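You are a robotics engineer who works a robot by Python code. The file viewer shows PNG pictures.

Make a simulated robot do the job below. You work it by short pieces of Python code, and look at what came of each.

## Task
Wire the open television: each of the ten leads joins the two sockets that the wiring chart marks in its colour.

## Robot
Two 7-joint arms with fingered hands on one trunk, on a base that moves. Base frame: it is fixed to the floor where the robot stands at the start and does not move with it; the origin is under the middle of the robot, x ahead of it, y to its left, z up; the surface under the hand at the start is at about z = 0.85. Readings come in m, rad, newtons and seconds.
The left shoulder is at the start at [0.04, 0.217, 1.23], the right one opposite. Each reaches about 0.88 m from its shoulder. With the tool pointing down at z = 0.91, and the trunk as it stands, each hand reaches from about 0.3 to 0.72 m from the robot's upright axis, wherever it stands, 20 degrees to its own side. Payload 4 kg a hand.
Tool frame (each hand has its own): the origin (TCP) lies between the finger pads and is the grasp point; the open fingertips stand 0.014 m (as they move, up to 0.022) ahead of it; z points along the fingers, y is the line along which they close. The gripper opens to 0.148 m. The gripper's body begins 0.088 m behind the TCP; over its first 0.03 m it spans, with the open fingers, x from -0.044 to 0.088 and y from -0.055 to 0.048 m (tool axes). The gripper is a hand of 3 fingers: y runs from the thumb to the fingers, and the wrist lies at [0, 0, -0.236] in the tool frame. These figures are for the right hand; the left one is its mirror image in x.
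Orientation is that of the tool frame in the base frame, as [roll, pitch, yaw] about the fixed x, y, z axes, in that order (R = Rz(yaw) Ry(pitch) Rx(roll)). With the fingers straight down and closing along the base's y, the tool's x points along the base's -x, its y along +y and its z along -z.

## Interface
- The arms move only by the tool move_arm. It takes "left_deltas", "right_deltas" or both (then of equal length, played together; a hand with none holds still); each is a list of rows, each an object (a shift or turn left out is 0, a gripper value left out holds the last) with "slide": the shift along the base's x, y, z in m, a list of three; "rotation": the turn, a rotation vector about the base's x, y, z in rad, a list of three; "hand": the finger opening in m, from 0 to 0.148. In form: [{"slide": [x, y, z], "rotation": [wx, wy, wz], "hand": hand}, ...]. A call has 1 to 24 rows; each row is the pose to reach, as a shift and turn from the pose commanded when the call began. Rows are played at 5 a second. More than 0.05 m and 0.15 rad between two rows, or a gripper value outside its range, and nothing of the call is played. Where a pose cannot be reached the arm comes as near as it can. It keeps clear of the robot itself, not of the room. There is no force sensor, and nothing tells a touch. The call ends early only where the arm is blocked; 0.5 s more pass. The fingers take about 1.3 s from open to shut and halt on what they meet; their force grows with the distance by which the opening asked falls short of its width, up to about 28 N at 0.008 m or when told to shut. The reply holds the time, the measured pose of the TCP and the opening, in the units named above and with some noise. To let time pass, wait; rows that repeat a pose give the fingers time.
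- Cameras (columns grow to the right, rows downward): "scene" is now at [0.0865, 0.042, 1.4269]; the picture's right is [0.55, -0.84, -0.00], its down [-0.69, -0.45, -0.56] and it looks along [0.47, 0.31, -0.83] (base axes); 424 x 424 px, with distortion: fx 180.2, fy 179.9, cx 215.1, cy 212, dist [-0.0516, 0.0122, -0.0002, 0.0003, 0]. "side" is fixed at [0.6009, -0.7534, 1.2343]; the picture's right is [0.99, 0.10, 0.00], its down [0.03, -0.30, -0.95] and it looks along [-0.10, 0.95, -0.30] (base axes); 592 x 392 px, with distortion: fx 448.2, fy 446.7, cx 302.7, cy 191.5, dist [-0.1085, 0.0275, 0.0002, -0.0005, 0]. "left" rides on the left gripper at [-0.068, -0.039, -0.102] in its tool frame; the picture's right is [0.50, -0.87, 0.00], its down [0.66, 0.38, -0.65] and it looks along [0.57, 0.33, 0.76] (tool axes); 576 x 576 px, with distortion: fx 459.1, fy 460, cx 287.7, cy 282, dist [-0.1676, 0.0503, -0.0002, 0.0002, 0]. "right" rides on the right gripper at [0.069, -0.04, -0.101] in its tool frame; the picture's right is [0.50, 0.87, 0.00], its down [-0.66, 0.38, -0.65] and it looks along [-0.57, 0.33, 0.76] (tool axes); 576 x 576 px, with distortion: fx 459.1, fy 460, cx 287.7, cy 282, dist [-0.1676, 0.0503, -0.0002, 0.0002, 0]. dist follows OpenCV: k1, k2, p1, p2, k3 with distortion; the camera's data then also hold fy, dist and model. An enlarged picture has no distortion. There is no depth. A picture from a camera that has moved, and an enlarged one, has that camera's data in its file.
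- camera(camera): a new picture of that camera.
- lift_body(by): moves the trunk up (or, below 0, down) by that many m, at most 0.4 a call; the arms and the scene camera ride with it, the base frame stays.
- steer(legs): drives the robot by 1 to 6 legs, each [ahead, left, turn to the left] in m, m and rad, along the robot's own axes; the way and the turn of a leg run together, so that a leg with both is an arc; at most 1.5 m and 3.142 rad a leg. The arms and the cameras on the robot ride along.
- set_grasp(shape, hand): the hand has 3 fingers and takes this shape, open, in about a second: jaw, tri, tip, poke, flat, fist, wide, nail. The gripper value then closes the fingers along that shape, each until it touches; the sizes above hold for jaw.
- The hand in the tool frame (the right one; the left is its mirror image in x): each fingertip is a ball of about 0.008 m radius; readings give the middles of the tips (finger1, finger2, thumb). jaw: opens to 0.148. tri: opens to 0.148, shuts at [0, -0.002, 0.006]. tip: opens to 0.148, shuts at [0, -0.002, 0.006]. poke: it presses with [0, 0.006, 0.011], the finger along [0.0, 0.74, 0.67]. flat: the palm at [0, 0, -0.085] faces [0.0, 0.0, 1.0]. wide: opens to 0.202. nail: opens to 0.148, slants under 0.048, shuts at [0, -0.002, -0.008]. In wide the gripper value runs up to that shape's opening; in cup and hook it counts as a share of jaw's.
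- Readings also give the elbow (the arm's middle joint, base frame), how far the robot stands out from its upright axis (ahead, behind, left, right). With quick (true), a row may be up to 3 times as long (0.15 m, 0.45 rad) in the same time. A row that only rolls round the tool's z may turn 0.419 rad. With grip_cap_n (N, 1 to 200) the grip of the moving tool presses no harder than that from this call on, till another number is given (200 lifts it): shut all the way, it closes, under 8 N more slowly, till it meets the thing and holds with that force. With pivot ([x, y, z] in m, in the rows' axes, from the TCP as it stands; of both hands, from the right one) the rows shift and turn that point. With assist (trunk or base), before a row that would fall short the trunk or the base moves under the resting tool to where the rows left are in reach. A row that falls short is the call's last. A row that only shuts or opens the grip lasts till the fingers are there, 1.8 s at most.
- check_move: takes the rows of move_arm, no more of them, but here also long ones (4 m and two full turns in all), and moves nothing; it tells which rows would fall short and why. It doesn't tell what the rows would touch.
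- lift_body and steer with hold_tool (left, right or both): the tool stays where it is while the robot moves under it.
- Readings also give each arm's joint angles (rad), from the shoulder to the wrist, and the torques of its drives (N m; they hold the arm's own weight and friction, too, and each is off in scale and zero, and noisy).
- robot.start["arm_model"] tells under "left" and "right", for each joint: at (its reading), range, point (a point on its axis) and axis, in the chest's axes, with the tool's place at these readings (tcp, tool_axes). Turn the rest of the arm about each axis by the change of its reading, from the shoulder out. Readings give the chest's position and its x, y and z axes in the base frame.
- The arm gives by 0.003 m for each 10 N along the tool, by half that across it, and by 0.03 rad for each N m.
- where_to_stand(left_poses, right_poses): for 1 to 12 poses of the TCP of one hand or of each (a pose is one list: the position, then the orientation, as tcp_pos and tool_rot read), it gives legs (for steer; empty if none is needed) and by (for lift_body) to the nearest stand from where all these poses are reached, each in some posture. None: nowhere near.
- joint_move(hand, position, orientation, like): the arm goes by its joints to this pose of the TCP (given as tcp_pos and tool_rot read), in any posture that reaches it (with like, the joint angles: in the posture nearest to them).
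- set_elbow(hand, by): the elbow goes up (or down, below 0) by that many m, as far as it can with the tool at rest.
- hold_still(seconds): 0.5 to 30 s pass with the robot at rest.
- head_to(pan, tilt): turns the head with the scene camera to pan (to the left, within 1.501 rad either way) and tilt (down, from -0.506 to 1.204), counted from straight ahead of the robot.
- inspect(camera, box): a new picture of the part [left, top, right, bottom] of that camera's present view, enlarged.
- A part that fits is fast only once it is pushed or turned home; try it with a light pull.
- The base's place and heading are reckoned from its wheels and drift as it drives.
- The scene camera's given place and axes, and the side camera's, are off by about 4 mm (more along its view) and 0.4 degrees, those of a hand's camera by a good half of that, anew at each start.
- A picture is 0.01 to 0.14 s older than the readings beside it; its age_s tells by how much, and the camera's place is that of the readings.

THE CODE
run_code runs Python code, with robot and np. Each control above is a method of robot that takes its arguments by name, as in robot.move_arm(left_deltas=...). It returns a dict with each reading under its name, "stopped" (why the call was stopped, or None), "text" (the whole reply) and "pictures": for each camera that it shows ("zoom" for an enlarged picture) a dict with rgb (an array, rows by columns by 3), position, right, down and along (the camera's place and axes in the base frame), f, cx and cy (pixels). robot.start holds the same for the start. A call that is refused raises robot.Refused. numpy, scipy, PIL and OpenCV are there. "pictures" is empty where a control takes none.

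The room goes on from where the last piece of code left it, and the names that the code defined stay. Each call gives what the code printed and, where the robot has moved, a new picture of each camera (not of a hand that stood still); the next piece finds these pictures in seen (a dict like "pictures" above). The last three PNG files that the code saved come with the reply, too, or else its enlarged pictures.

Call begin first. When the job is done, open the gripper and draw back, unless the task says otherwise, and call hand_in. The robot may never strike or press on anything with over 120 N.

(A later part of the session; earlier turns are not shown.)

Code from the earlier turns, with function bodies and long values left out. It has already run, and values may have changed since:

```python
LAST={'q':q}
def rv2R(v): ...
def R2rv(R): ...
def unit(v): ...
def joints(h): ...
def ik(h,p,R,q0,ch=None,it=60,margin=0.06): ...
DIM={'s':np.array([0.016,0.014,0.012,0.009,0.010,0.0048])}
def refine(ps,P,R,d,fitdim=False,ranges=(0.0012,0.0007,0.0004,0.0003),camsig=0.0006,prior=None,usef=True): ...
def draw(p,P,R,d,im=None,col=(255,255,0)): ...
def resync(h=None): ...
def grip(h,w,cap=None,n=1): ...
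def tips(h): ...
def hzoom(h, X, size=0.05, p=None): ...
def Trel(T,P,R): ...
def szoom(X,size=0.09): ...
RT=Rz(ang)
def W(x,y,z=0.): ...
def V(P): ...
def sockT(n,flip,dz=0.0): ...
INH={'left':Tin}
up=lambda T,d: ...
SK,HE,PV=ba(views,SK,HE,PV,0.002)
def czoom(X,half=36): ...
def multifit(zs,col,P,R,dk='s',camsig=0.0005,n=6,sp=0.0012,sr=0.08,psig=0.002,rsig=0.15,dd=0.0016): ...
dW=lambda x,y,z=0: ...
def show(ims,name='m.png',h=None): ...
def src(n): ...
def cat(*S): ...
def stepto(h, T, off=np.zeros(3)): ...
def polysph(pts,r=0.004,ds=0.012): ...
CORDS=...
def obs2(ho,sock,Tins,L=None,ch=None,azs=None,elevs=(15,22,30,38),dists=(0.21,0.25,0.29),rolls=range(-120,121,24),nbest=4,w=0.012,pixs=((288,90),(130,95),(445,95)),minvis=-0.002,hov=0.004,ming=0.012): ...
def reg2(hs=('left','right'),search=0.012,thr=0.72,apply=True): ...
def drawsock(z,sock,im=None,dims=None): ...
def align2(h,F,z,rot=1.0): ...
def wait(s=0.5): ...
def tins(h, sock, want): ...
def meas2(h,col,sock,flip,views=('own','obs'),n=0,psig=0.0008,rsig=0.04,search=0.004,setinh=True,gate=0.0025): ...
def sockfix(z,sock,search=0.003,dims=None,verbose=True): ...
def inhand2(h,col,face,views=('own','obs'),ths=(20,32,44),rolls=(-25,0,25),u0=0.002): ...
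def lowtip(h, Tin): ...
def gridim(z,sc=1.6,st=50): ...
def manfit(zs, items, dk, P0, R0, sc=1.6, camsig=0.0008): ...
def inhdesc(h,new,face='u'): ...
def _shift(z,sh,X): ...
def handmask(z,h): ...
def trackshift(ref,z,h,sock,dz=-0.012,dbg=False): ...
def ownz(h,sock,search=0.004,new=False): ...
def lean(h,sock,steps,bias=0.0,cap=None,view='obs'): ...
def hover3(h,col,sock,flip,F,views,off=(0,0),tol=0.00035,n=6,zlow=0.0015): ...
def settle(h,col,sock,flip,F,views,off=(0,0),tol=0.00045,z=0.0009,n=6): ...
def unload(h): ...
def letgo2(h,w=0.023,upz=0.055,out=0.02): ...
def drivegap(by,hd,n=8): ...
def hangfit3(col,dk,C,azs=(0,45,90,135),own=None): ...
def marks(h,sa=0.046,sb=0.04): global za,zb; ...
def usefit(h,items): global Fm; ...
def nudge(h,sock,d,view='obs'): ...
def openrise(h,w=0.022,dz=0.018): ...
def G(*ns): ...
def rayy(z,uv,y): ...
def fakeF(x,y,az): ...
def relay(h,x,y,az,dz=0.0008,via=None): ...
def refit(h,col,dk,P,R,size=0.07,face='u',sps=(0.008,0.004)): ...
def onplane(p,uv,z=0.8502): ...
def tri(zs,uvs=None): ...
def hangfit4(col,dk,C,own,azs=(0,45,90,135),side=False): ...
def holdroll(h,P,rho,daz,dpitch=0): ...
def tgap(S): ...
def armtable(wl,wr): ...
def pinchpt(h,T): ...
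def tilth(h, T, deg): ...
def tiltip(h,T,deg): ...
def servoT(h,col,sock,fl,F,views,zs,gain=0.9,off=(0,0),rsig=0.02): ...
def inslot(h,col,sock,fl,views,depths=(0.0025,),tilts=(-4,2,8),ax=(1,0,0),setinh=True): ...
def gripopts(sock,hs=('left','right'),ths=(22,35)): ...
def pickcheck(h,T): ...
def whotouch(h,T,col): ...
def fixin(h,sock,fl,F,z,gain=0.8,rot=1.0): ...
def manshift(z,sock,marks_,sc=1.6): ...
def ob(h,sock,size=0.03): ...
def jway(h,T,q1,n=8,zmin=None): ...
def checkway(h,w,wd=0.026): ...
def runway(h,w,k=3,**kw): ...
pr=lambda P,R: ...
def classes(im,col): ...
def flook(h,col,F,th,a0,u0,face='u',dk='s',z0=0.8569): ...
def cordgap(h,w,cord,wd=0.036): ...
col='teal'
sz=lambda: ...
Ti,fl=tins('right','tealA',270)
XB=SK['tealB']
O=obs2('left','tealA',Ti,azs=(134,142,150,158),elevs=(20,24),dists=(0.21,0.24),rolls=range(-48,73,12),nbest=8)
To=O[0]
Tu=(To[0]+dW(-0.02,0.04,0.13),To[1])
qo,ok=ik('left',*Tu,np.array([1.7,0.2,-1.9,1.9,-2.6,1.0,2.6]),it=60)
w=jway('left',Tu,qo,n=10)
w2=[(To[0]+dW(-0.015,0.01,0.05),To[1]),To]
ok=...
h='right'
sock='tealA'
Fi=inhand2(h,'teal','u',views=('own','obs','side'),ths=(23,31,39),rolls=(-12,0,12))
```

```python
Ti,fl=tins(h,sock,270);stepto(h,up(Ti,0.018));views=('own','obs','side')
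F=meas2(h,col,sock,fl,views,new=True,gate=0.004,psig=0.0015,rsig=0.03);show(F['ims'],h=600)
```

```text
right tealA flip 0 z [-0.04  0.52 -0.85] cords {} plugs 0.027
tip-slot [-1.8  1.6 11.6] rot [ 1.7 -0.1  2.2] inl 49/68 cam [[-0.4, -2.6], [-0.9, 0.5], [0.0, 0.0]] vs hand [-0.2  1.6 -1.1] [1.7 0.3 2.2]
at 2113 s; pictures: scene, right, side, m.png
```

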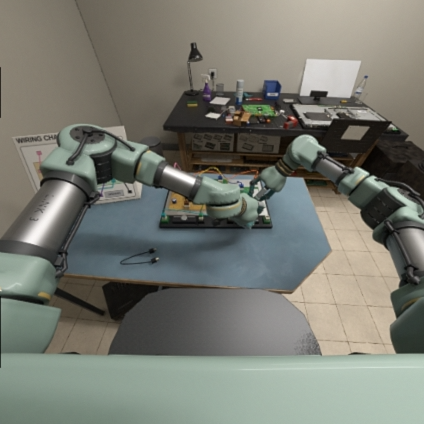

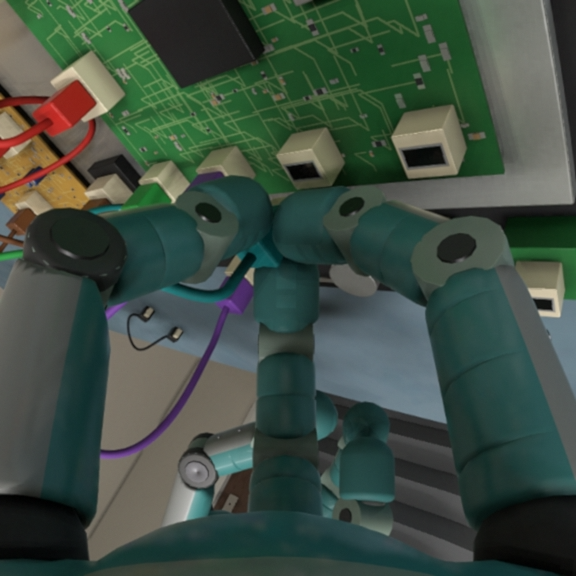

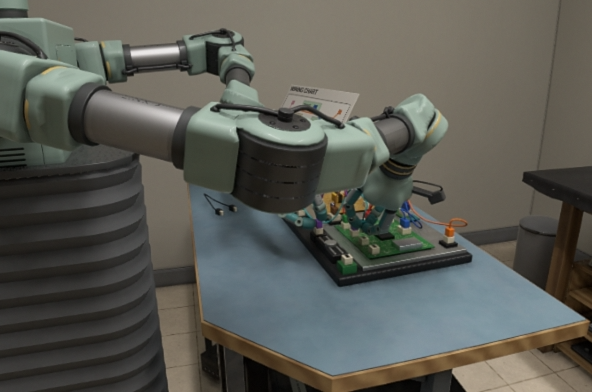

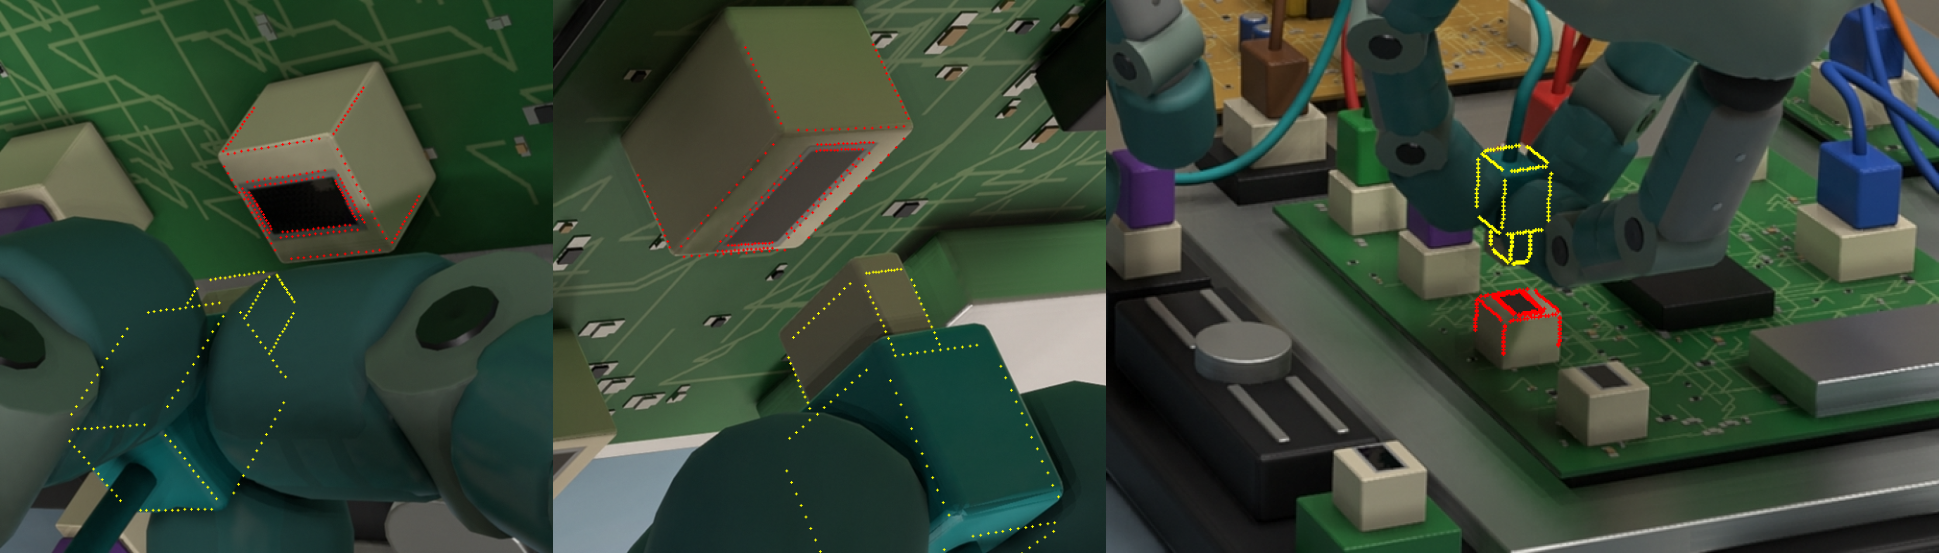

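```python
print(F.keys());import inspect as _i
X=SK[sock];zs=[sockfix(hzoom(v,X+[0,0,0.012],0.055),sock,0.004) for v in('right','left')];print([(z['sh']*1000).round(1) for z in zs])
c=[multifit(zs,'teal',F['P']+dW(dx,dy,dz),F['R'],'s',n=1,psig=0.003,rsig=0.08,camsig=0.0006) for dx,dy,dz in((0,0,-0.001),(0,0,-0.002),(0.001,0,-0.001),(0,-0.001,-0.001),(0,0.001,-0.001))]
for f in c:print(f['inl'],f['n'],(V(f['P']+0.008*f['R'][:,0])-V(X))*1000,np.degrees(RT.T@R2rv(f['R']@sockT(sock,fl)[1].T)).round(1))
G2=max(c,key=lambda f:f['inl']);show(G2['ims'],h=650);new=Trel(zs[0]['tool'],G2['P']+G2['offp'][0],G2['R']);print(lowtip(h,new),lowtip(h,INH[h]))
```

```text
dict_keys(['P', 'R', 'd', 'off', 'offp', 'n', 'inl', 'med', 'e', 'rv', 'tip', 'tool', 'zs', 'ims'])
[array([-0.4, -2.5]), array([-0.9,  0.4])]
72 86 [-3.8  2.9 10.8] [2.2 3.2 2.7]
73 91 [-2.7  2.1 10.4] [2.1 2.7 2.1]
76 92 [-2.6  2.  10.4] [1.7 2.6 2.8]
75 87 [-3.8  2.8 10.8] [2.1 3.3 3. ]
74 91 [-2.6  2.2 10.5] [1.8 1.4 1.6]
[[ -8.   16.2  -2.2]
 [-11.4   4.1  10.4]
 [-11.7   4.4 -13.8]] [[ -8.7  16.   -0.6]
 [-12.7   4.   11.9]
 [-11.8   4.  -12.3]]
at 2113 s; pictures: m.png
```

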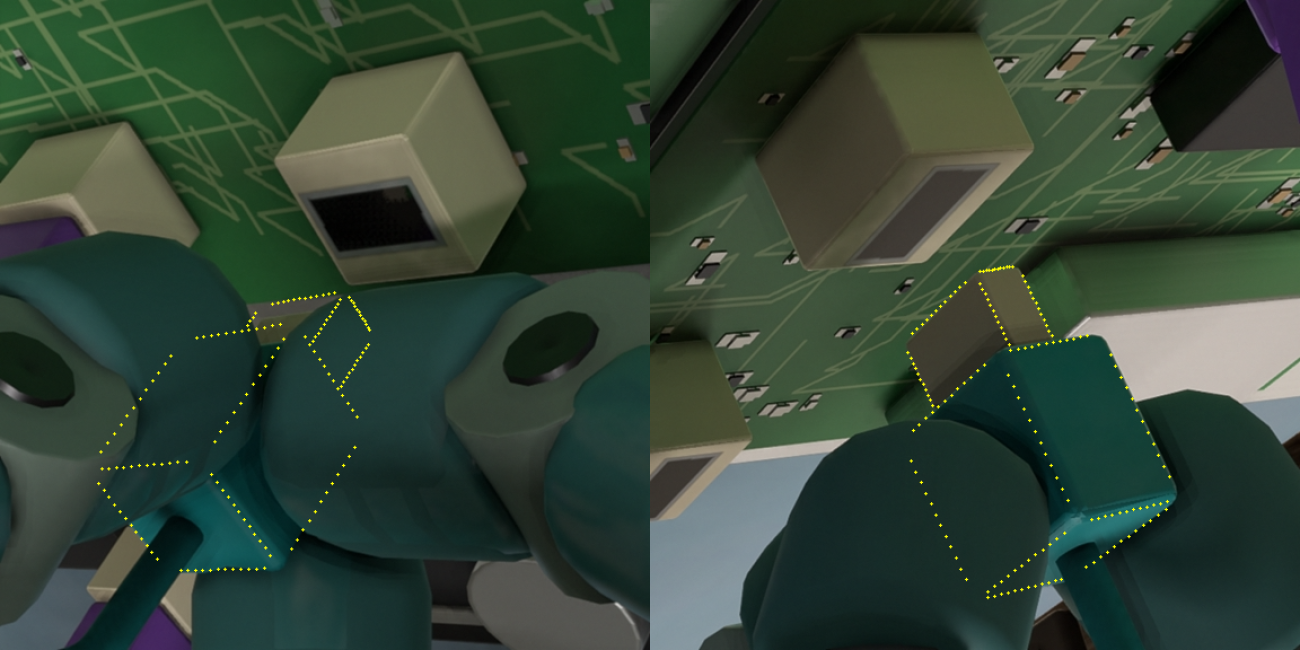

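```python
k=576/650;zs[0]['_f'][int(285*k):int(312*k),int(230*k):int(360*k)]=1
c=[multifit(zs,'teal',G2['P']+dW(dx,dy,dz),G2['R']@rv2R(np.array(rv)),'s',n=1,psig=0.003,rsig=0.06,camsig=0.0003) for dx,dy,dz in((0,0,0),(0.001,-0.001,0.0003),(-0.001,0.001,0),(0,-0.001,0)) for rv in((0,0,0),)]
Rs=sockT(sock,fl)[1];c+=[multifit(zs,'teal',G2['P']+dW(dx,dy,0),Rs,'s',n=1,psig=0.003,rsig=0.06,camsig=0.0003) for dx,dy in((0,0),(0.001,-0.001),(-0.001,0.001))]
for f in c:print(f['inl'],f['n'],((V(f['P']+0.008*f['R'][:,0])-V(X))*1000).round(1),np.degrees(RT.T@R2rv(f['R']@Rs.T)).round(1),(f['off']*1000).round(1).tolist())
G3=max(c,key=lambda f:f['inl']);show(G3['ims'],h=800);new=Trel(zs[0]['tool'],G3['P']+G3['offp'][0],G3['R']);print(lowtip(h,new))
```

```text
67 78 [-4.1  3.2 10.7] [4.3 5.5 2.2] [[2.4, -1.1, 1.8], [2.1, -0.6, -0.9]]
67 87 [-4.   3.  10.7] [2.8 4.1 2.9] [[1.2, -0.5, 0.9], [2.5, -0.7, -1.0]]
76 87 [-3.9  2.9 10.7] [1.9 3.4 3.3] [[0.5, -0.2, 0.4], [2.6, -0.7, -1.0]]
67 81 [-4.1  3.2 10.7] [4.5 5.6 2.3] [[2.6, -1.2, 2.0], [1.9, -0.6, -0.8]]
78 84 [-3.9  3.  10.8] [2.1 3.1 2.8] [[0.4, -0.1, 0.3], [2.6, -0.7, -1.1]]
75 87 [-3.9  2.9 10.7] [1.9 3.2 3.2] [[0.4, -0.1, 0.3], [2.6, -0.7, -1.0]]
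77 87 [-3.9  2.9 10.7] [2.1 3.2 2.9] [[0.3, -0.1, 0.3], [2.6, -0.7, -1.0]]
[[ -8.   17.   -3.3]
 [-11.3   4.9   9.3]
 [-11.7   5.2 -14.8]]
at 2113 s; pictures: m.png
```

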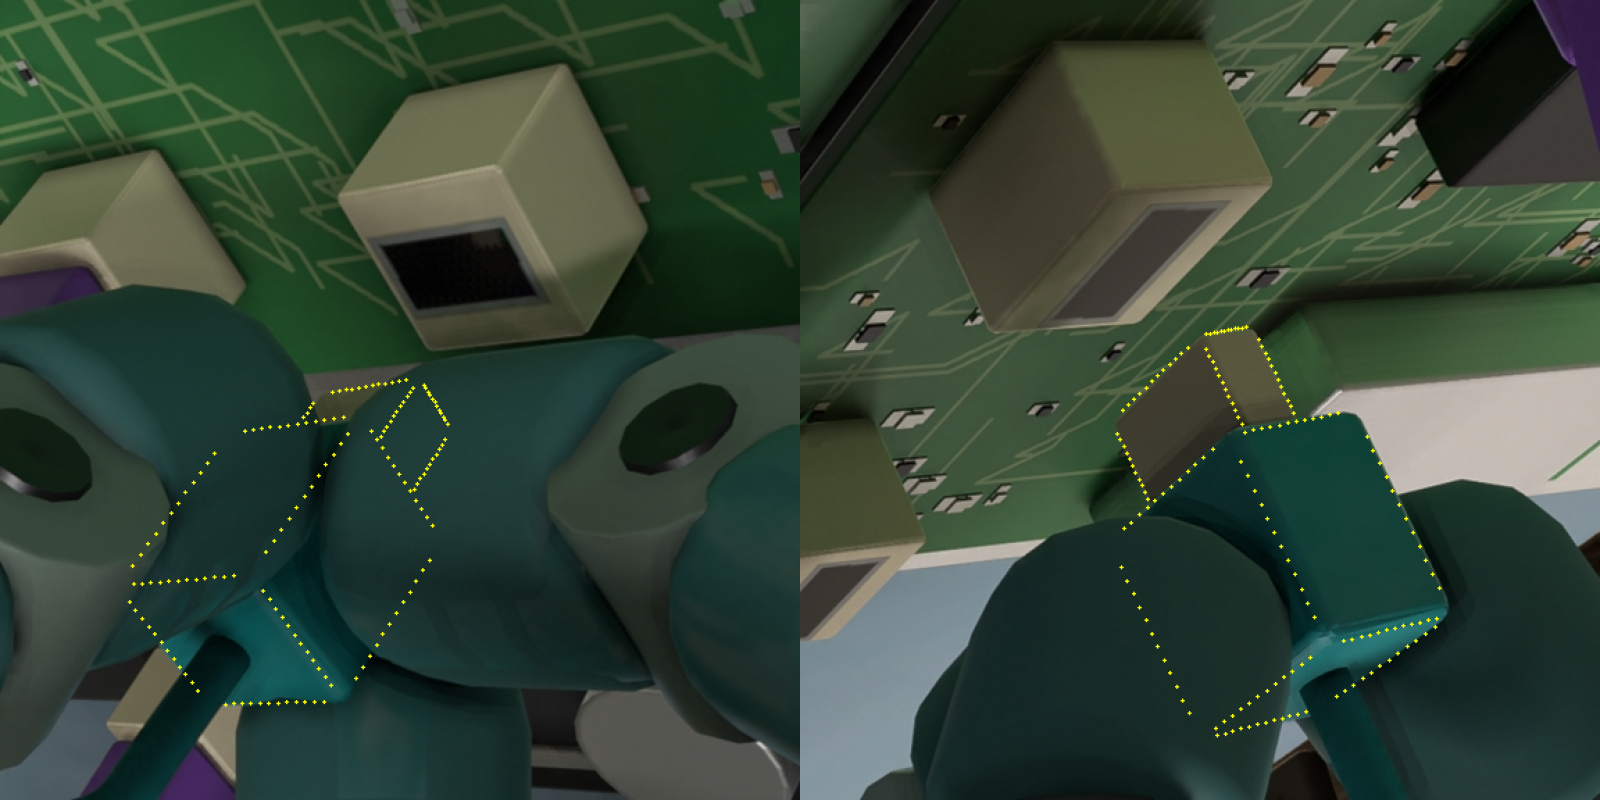

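```python
z=zs[0];dl=z['sh'][0]*np.array(z['right'])+z['sh'][1]*np.array(z['down']);print(V(dl)*1000)
new=Trel(z['tool'],G3['P']+G3['offp'][0]+dl,G3['R']);print(lowtip(h,new));INH[h]=new
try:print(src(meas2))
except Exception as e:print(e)
views=('own','obs');F=meas2(h,col,sock,fl,views,new=True,gate=0.004,psig=0.001,rsig=0.02);show(F['ims'],h=600)
```

```text
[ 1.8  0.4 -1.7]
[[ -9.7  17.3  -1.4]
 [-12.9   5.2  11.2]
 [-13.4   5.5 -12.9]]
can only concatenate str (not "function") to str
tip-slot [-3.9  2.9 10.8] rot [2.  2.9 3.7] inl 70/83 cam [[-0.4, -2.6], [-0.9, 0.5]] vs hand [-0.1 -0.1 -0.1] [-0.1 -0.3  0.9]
at 2113 s; pictures: m.png
```

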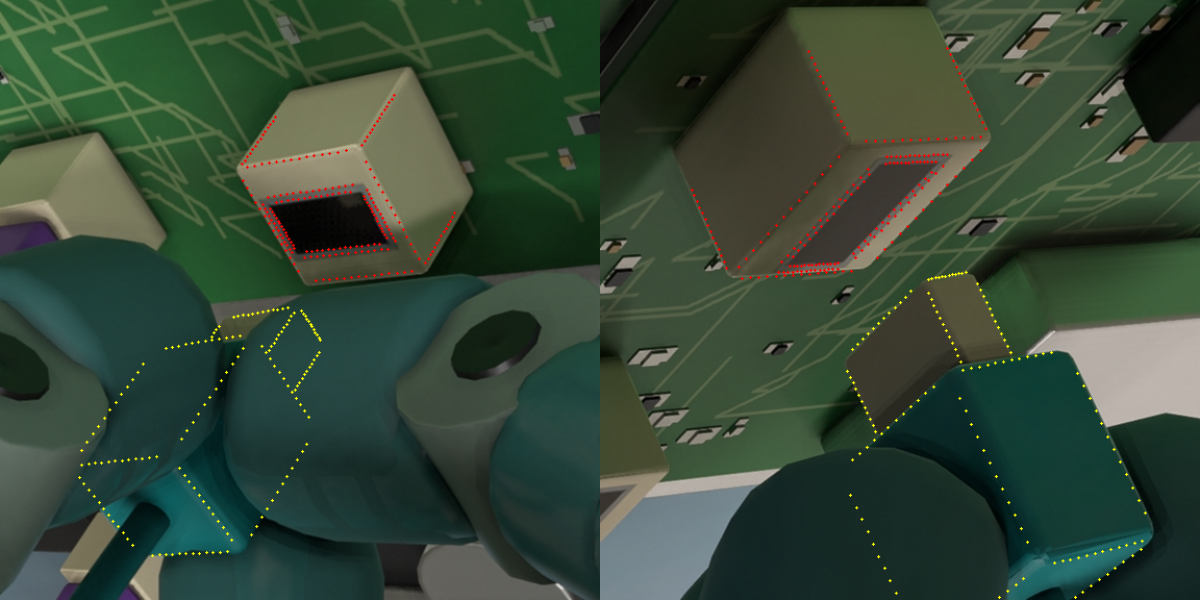

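```python
align2(h,F,0.007,rot=0.8);F=meas2(h,col,sock,fl,views,rsig=0.02);show(F['ims']+[szoom(SK[sock]+[0,0,0.004],0.03)['rgb'][:,100:492]],h=600)
```

```text
track n 72 [-2.2 -1.9] edge fix [0.2 0.1] sc 18/36 tip-slot [-0.6  0.9  4.9] rot [1.4 0.9 0.2] inl 60/73 cam [[-2.2, -1.9], [-0.9, 0.5]] vs hand [ 0.3 -0.6  0.2] [ 0.8 -0.  -0.7]
at 2114 s; pictures: scene, right, side, m.png
```

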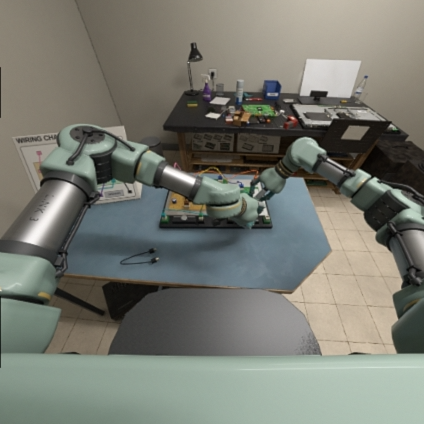

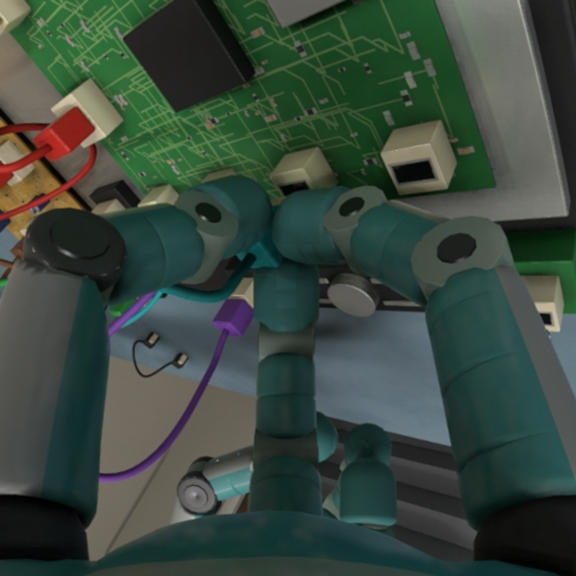

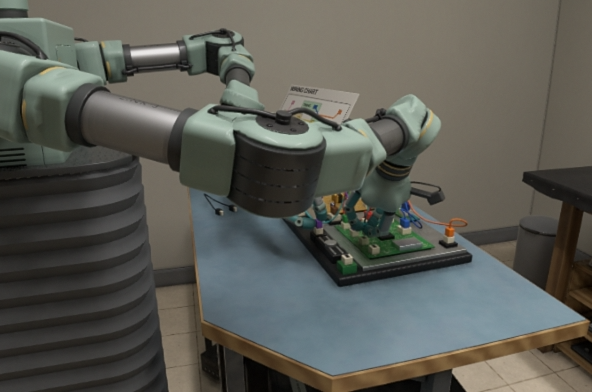

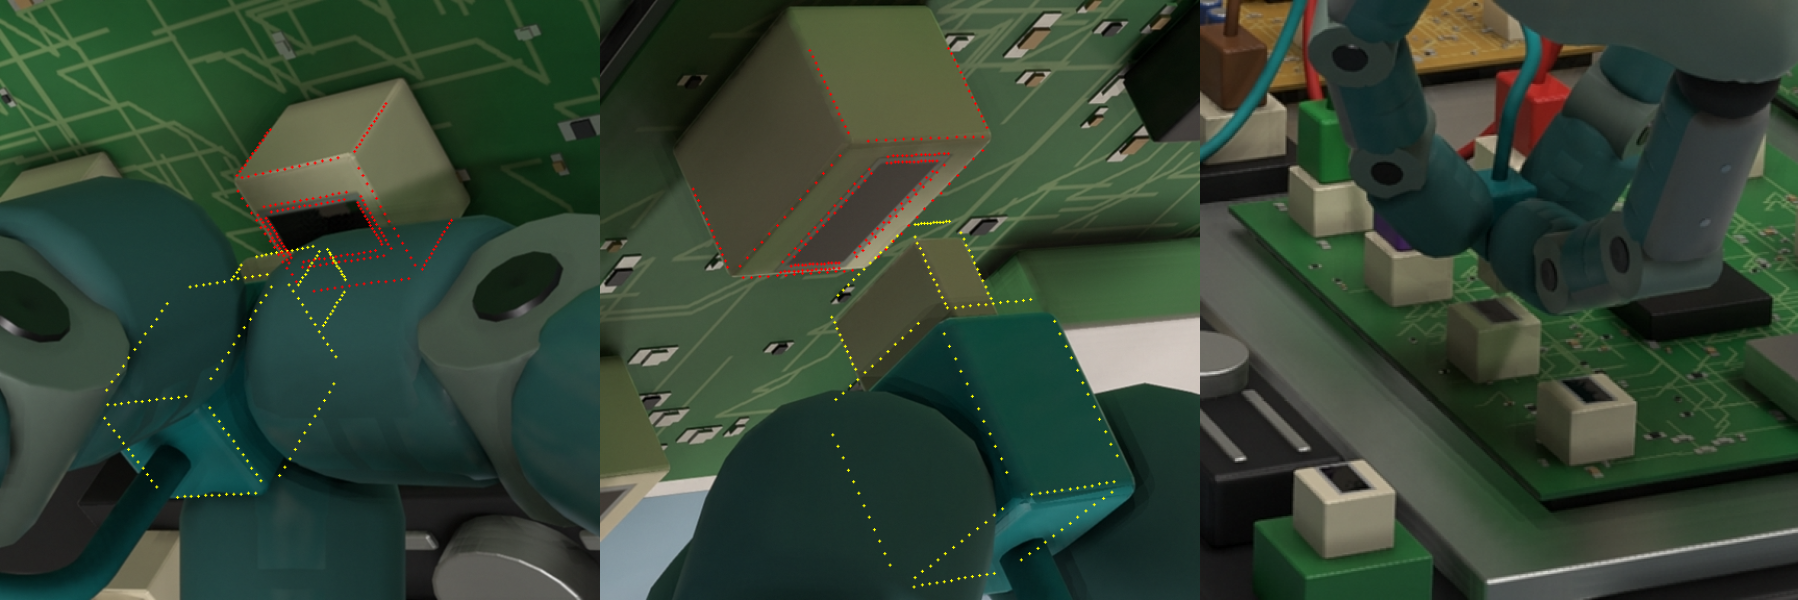

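```python
def deep(F,sock,fl,dk='s',ds=(-3,-2,-1,0,1,2,3),rsig=0.02):
    zs=F['zs'];P0,R0=F['P'],F['R'];r=unit(P0-zs[0]['position']);c=[]
    for d in ds:
        P1=P0+r*d*1e-3;pr=lambda P_,R_:np.r_[(P_-P1)/0.0015,R2rv(R_@R0.T)/rsig]
        c.append(refine(zs,P1,R0,DIM[dk],camsig=0.0003,prior=pr,ranges=(0.001,0.0007,0.0004,0.0003)))
    G_=max(c,key=lambda f:f['inl']);G_['zs']=zs;G_['tool']=F['tool'];G_['tip']=G_['P']+0.008*G_['R'][:,0];G_['e']=F['e']+G_['tip']-F['tip'];G_['rv']=R2rv(G_['R']@sockT(sock,fl)[1].T)
    print('  deep',[f['inl'] for f in c],'tip-slot',(RT.T@G_['e']*1000).round(1),'rot',np.degrees(RT.T@G_['rv']).round(1),'off',(G_['off']*1000).round(1).tolist())
    G_['ims']=[drawsock(z,sock,draw(z,G_['P']+o,G_['R'],DIM[dk])) for z,o in zip(zs,G_['off'])];return G_
print(np.degrees(F['rv']),np.degrees(R2rv(F['R']@sockT(sock,fl)[1].T)),F['tip']-F['P']-0.008*F['R'][:,0],F['e']-(F['tip']-SK[sock]))
F=deep(F,sock,fl);show(F['ims'],h=650)
```

```text
[0.9257 1.426  0.2222] [0.9257 1.426  0.2222] [ 0. -0. -0.] [0. 0. 0.]
  deep [58, 54, 62, 58, 45, 46, 36] tip-slot [-0.3  0.5  5.6] rot [1.9 3.1 1.5] off [[2.1, -1.2, 1.8], [1.4, -0.3, -0.6]]
at 2114 s; pictures: m.png
```

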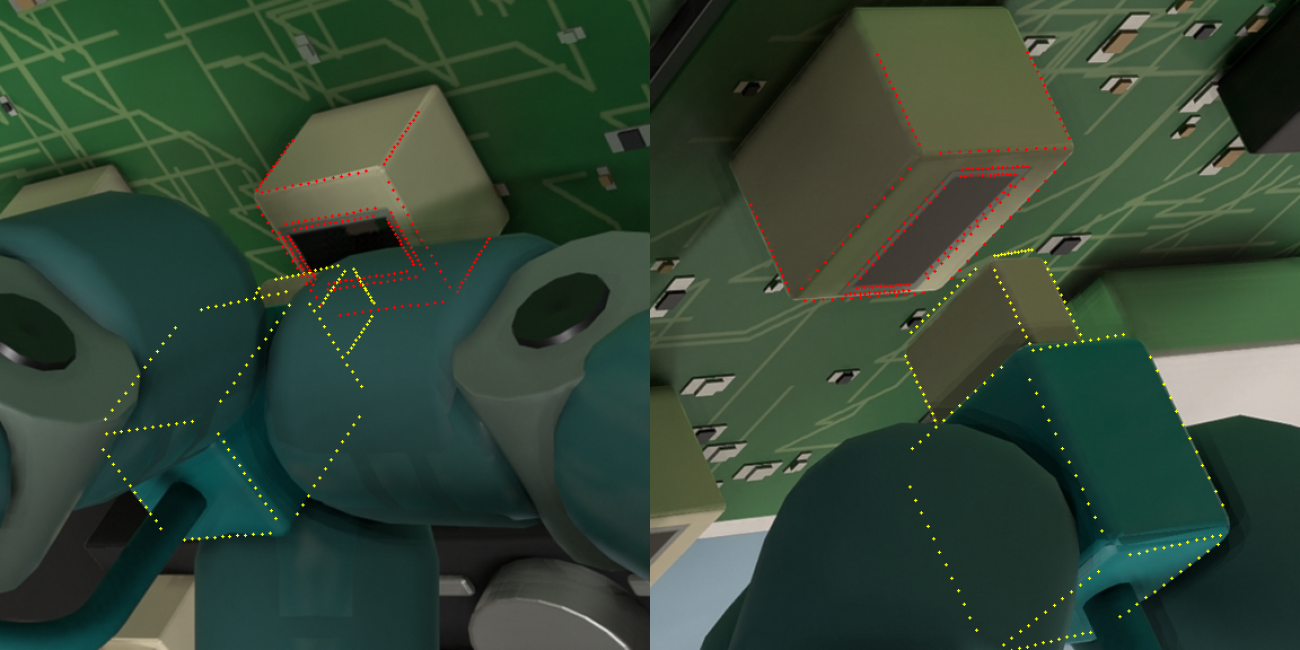

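```python
F['e']=F['e']+dW(0.0004,-0.0002,0.0003);align2(h,F,0.002,rot=0.4);F=meas2(h,col,sock,fl,views,rsig=0.02);F=deep(F,sock,fl);show(F['ims']+[F['zs'][1]['rgb']],h=620)
```

```text
track n 84 [-0.9 -0.8] edge fix [0.4 0. ] sc 9/36 tip-slot [ 0.4 -0.4  1.7] rot [0.3 0.1 0.3] inl 62/75 cam [[-0.9, -0.8], [-0.9, 0.5]] vs hand [ 0.7 -0.6  1.1] [-0.3  0.7  0.5]
  deep [28, 38, 54, 64, 53, 57, 44] tip-slot [ 0.4 -0.5  1.7] rot [0.3 0.3 0.5] off [[0.8, -0.6, 0.7], [3.8, -0.8, -1.6]]
at 2115 s; pictures: scene, right, side, m.png
```

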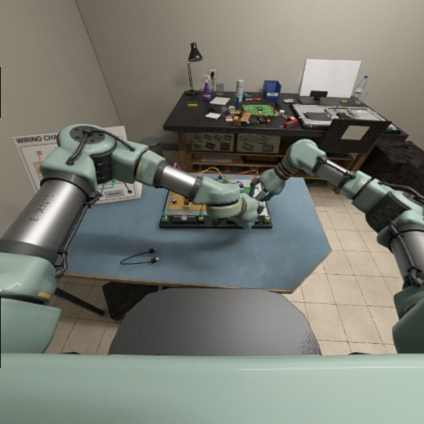

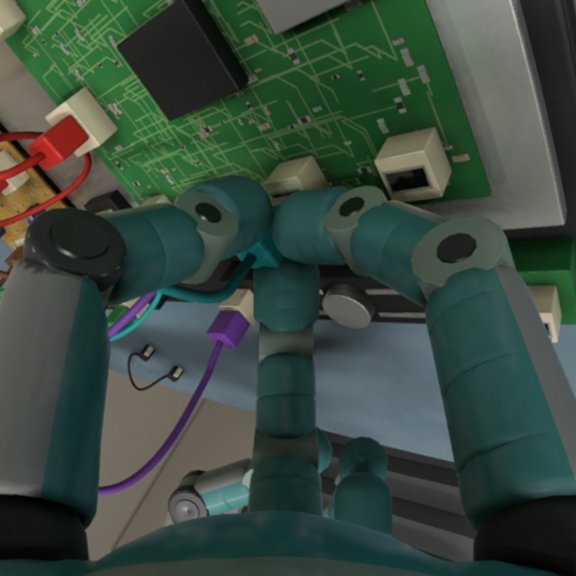

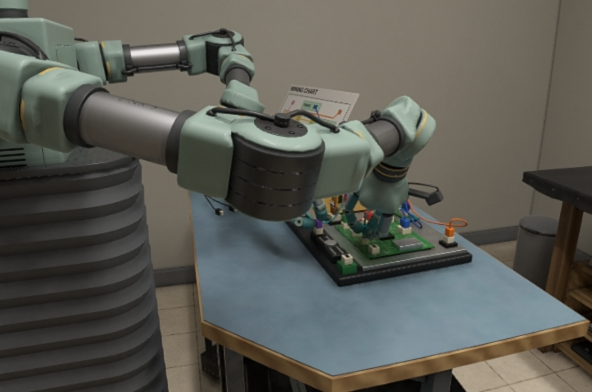

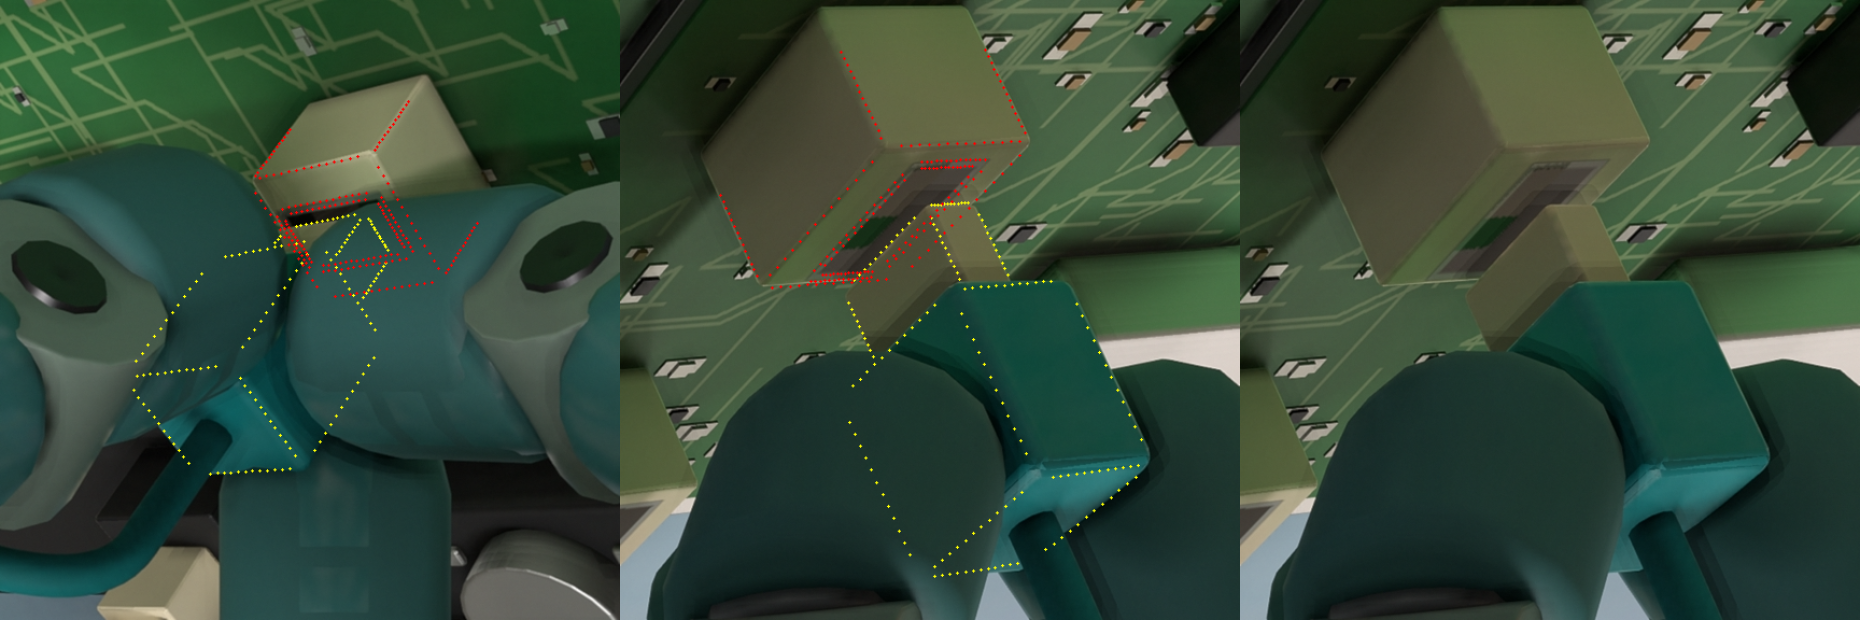

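```python
resync(h);a=nudge(h,sock,(-0.0003,0.0004,-0.0012));F=meas2(h,col,sock,fl,views,rsig=0.02);F=deep(F,sock,fl,ds=(-1.5,-0.7,0,0.7,1.5));show(F['ims']+[a],h=620)
```

```text
tool above seat 8.2 true lag 0.0 lat [-0.4  0.7]
   track n 79 [ 0.5 -1.3] edge fix [ 0.3 -0.2] sc 9/36 tip-slot [-0.1  0.6  1.1] rot [ 0.2 -0.1  0.4] inl 66/75 cam [[0.5, -1.3], [-0.9, 0.5]] vs hand [-0.6  0.6 -0.8] [-0.1 -0.2  0.2]
  deep [37, 51, 65, 56, 57] tip-slot [-0.1  0.6  1.1] rot [ 0.2 -0.1  0.4] off [[1.0, -0.6, 0.9], [3.9, -0.9, -1.7]]
at 2116 s; pictures: scene, side, m.png
```

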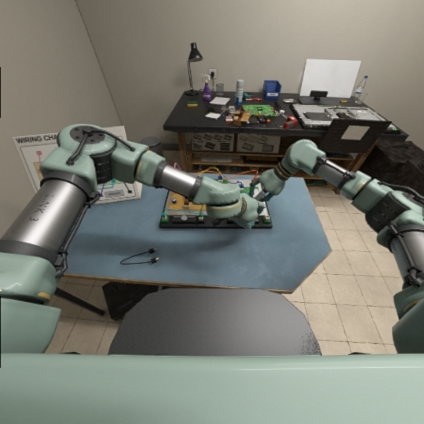

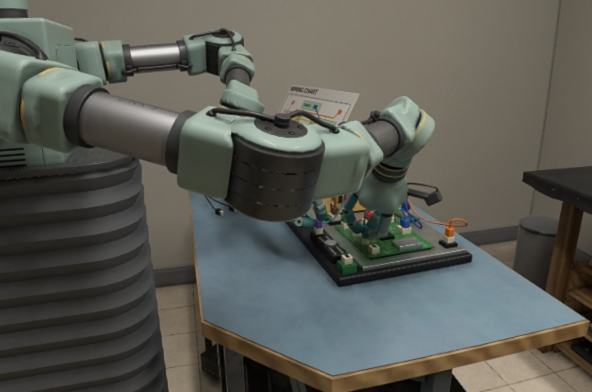

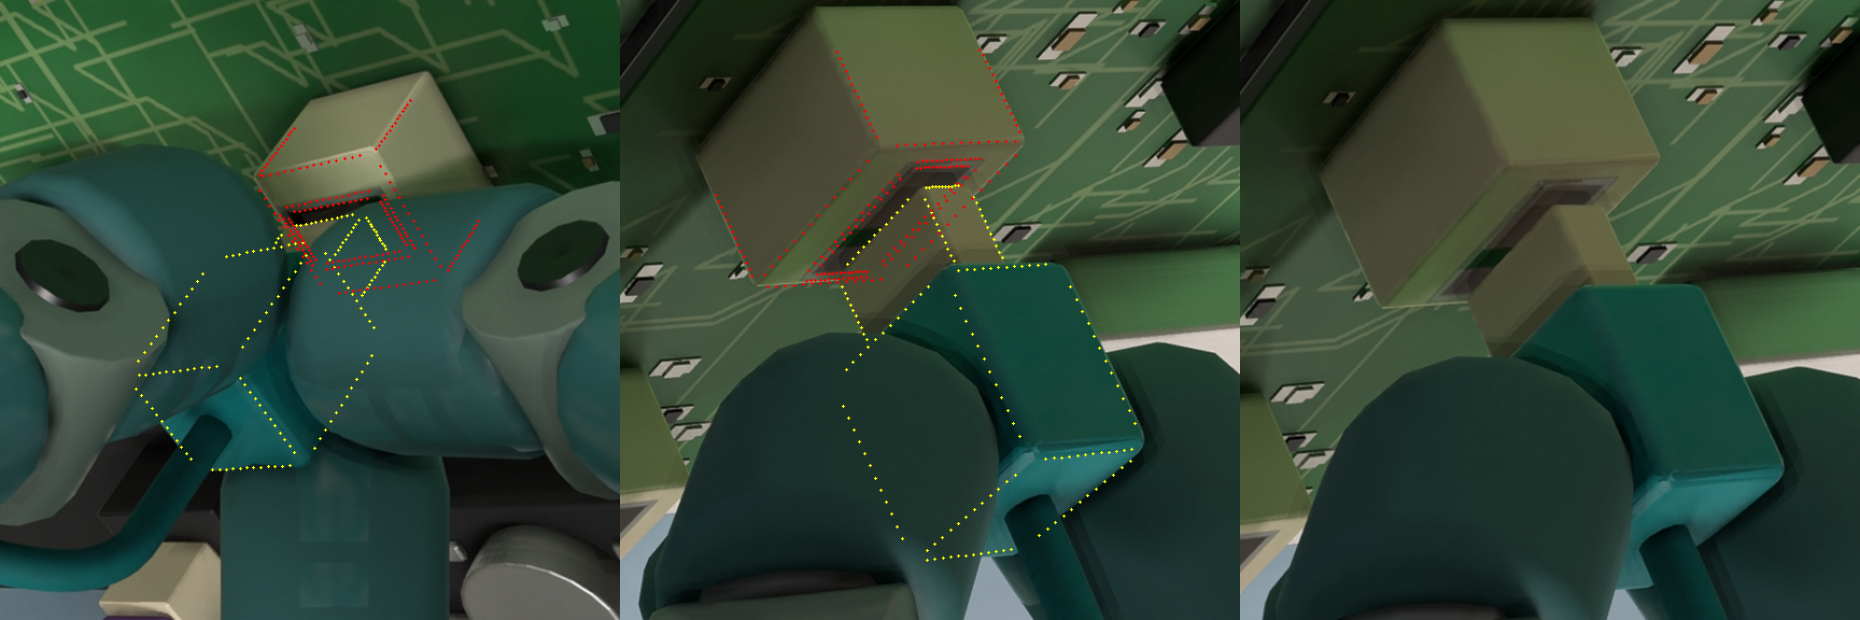

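```python
a=nudge(h,sock,(0.0,-0.0003,-0.0015));b=nudge(h,sock,(0.0,0,-0.0017));F=meas2(h,col,sock,fl,views,rsig=0.02);show([a,b,F['ims'][0]],h=620)
```

```text
tool above seat 7.1 true lag 1.2 lat [0.  1.6]
tool above seat 5.9 true lag 1.7 lat [-0.5  1.4]
   track n 76 [-0.6 -1.6] edge fix [0.3 0.1] sc 4/36 tip-slot [-0.5  0.9 -1.9] rot [2.  1.5 3.8] inl 49/62 cam [[-0.6, -1.6], [-1.0, 0.5]] vs hand [ 0.3 -0.5  1.3] [1.8 1.5 3.3]
at 2118 s; pictures: scene, right, side, m.png
```

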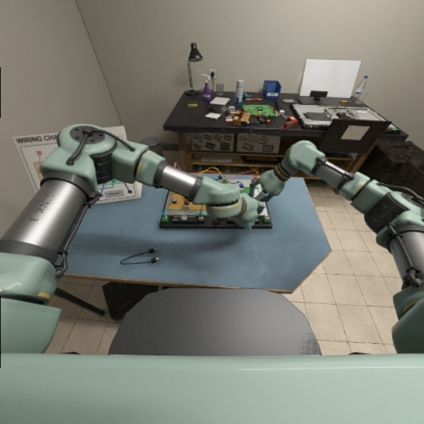

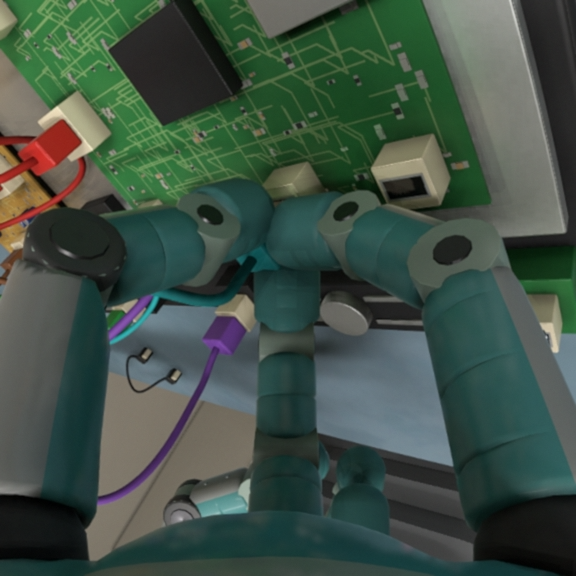

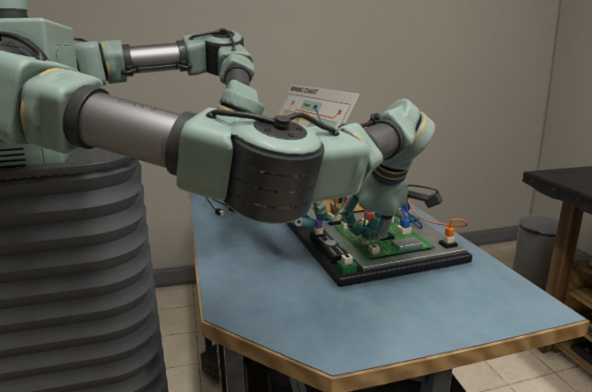

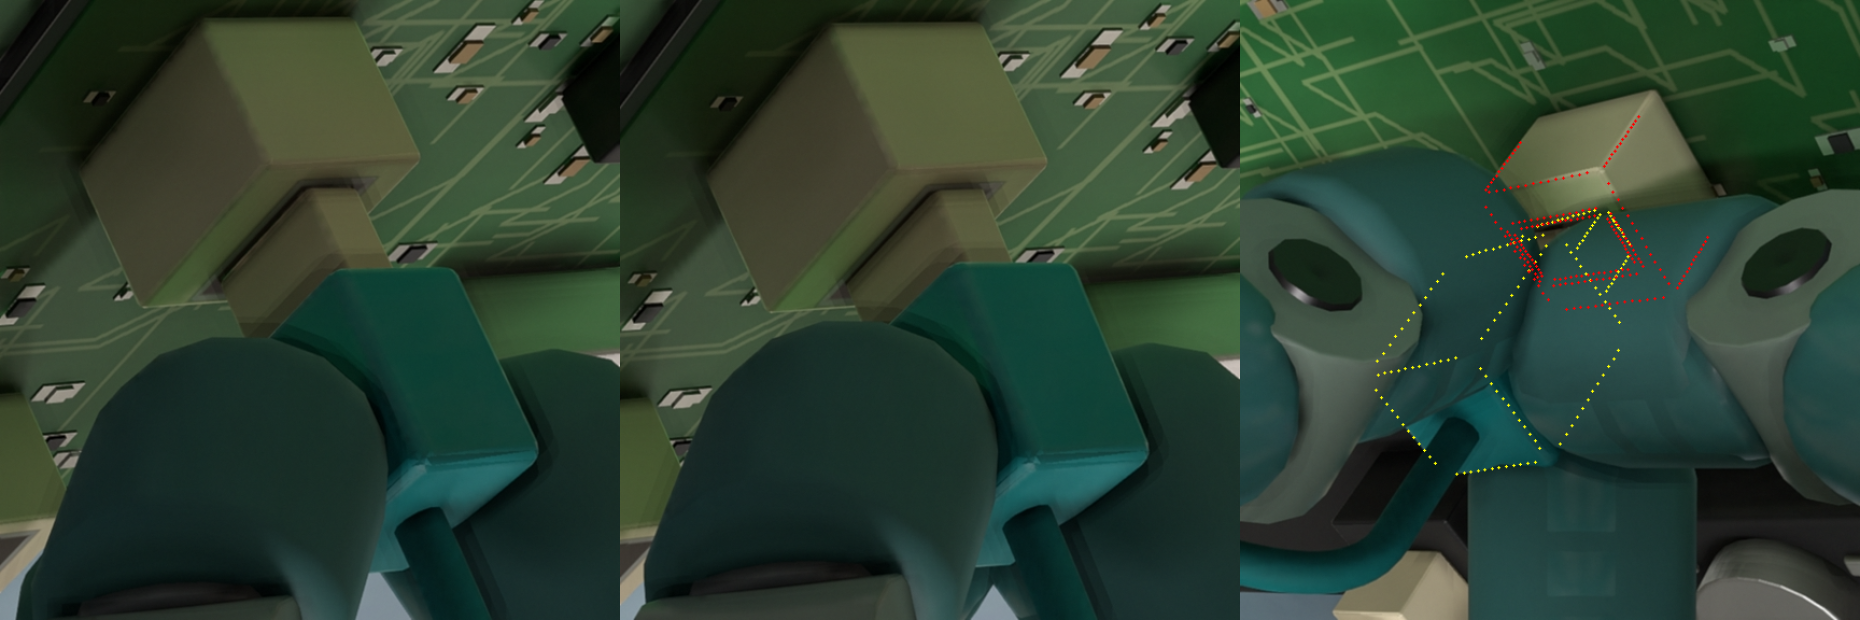

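```python
print(tips(h)*1000,LAST['q']['right_width']);show([szoom(SK[sock]+[0,0,0.004],0.035)['rgb'],czoom(SK[sock],20)['rgb']],h=650)
```

```text
[[  2.8   2.1   0.9]
 [-11.8   7.6   5.3]
 [  0.3 -11.7   3.5]] 0.0123
at 2118 s; pictures: m.png
```

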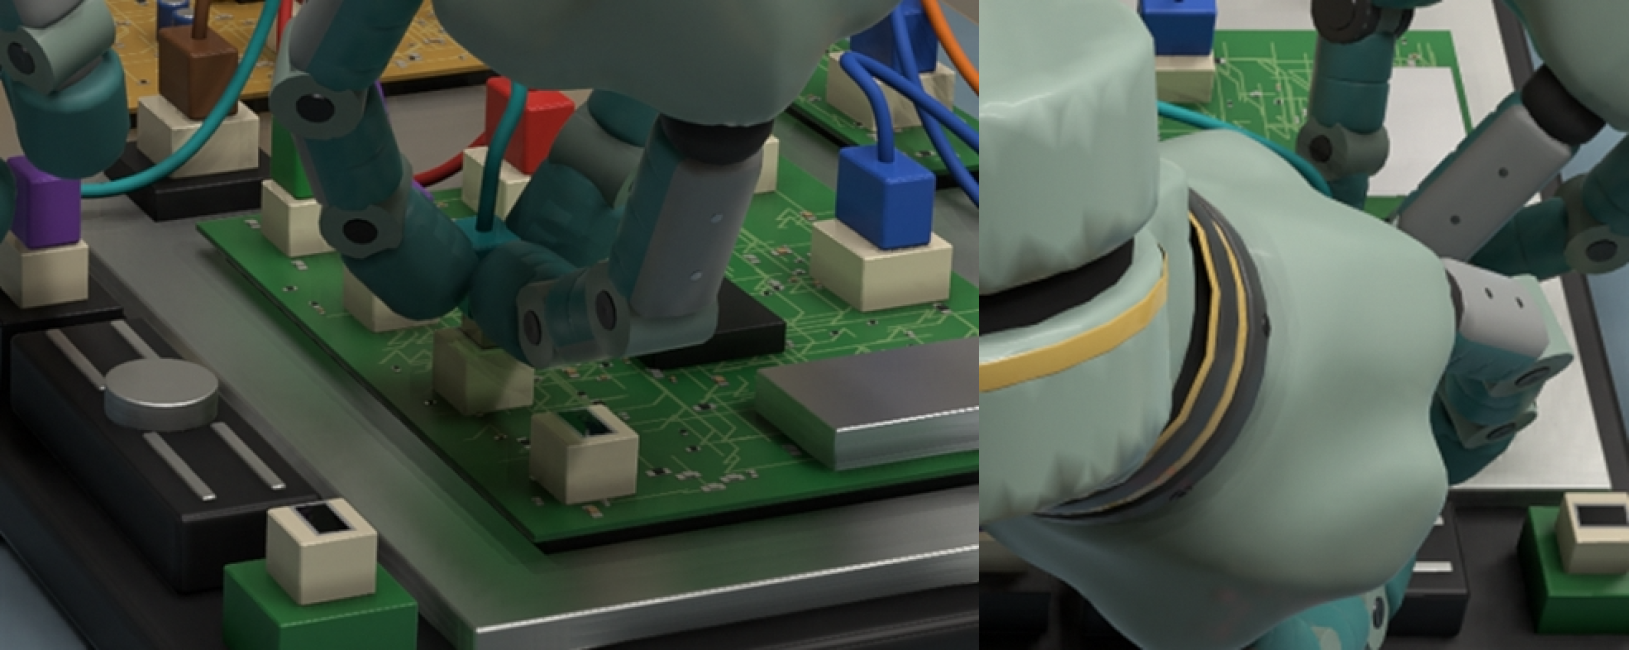

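```python
ims=lean(h,sock,(0.0015,0.0015,0.0015),cap=12);show(ims,h=600)
```

```text
tool above seat 6.9 true lag 3.3 lat [-0.5  1.5] [1.9 1.9 1.4]
tool above seat 6.7 true lag 4.6 lat [-0.6  1. ] [2.6 0.6 0.8]
tool above seat 6.4 true lag 5.8 lat [-0.2  0.8] [1.8 2.  1.4]
at 2122 s; pictures: scene, side, m.png
```

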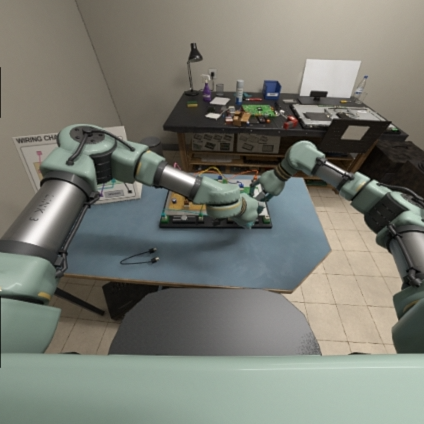

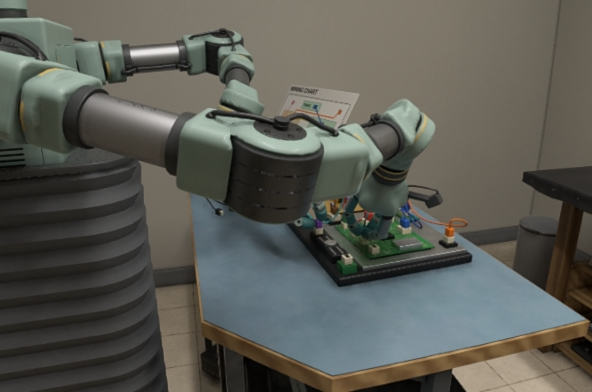

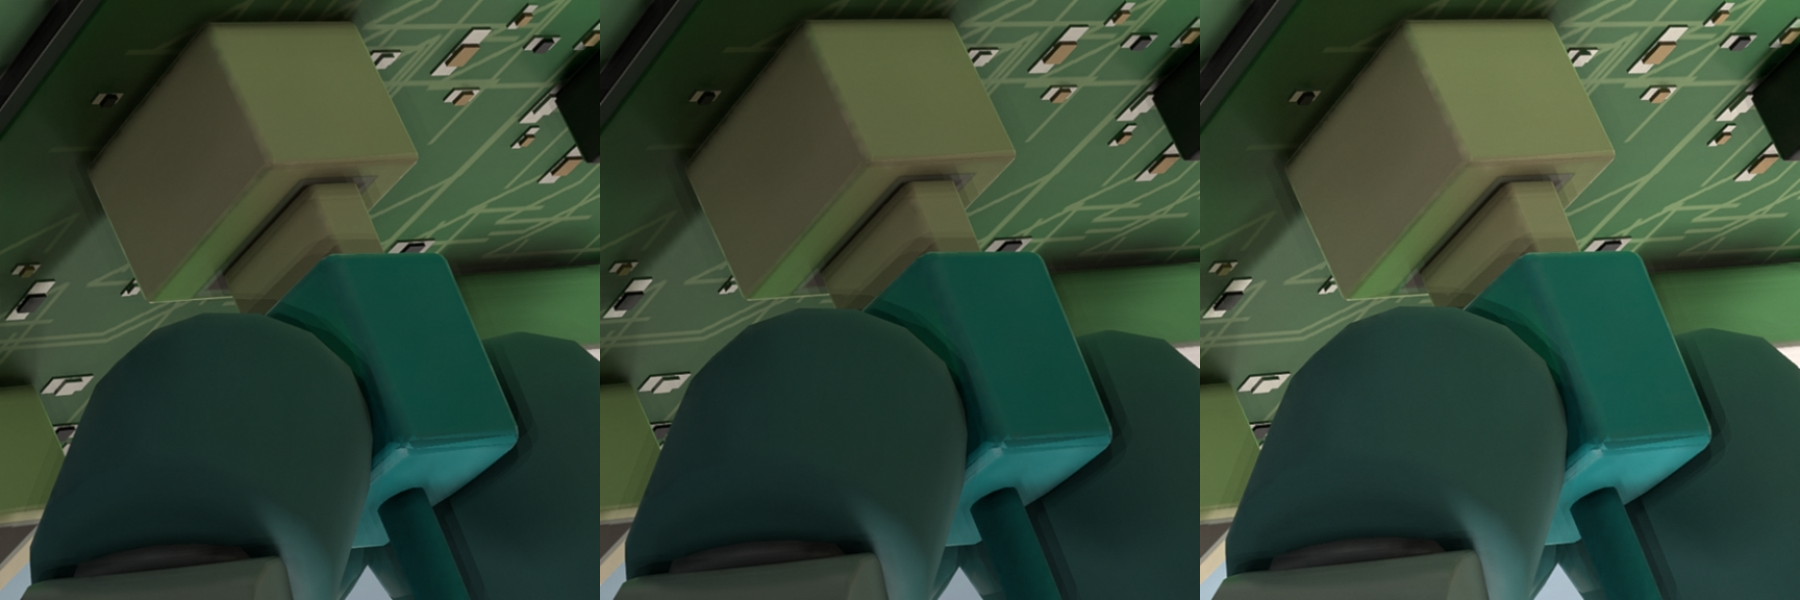

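```python
ims=lean(h,sock,(0.001,));F=meas2(h,col,sock,fl,views,rsig=0.05);show(ims+F['ims'],h=600)
```

```text
tool above seat 4.8 true lag 5.2 lat [1.4 0.7] [1.8 2.  1.4]
   track n 80 [-0.8 -0.5] edge fix [ 0.  -0.5] sc 2/36 tip-slot [ 0.4  0.7 -1.6] rot [ 4.4 -0.6  4.8] inl 50/67 cam [[-0.8, -0.5], [-0.9, 0.4]] vs hand [-0.3  1.   0.9] [ 2.3 -1.7  1. ]
at 2123 s; pictures: scene, side, m.png
```

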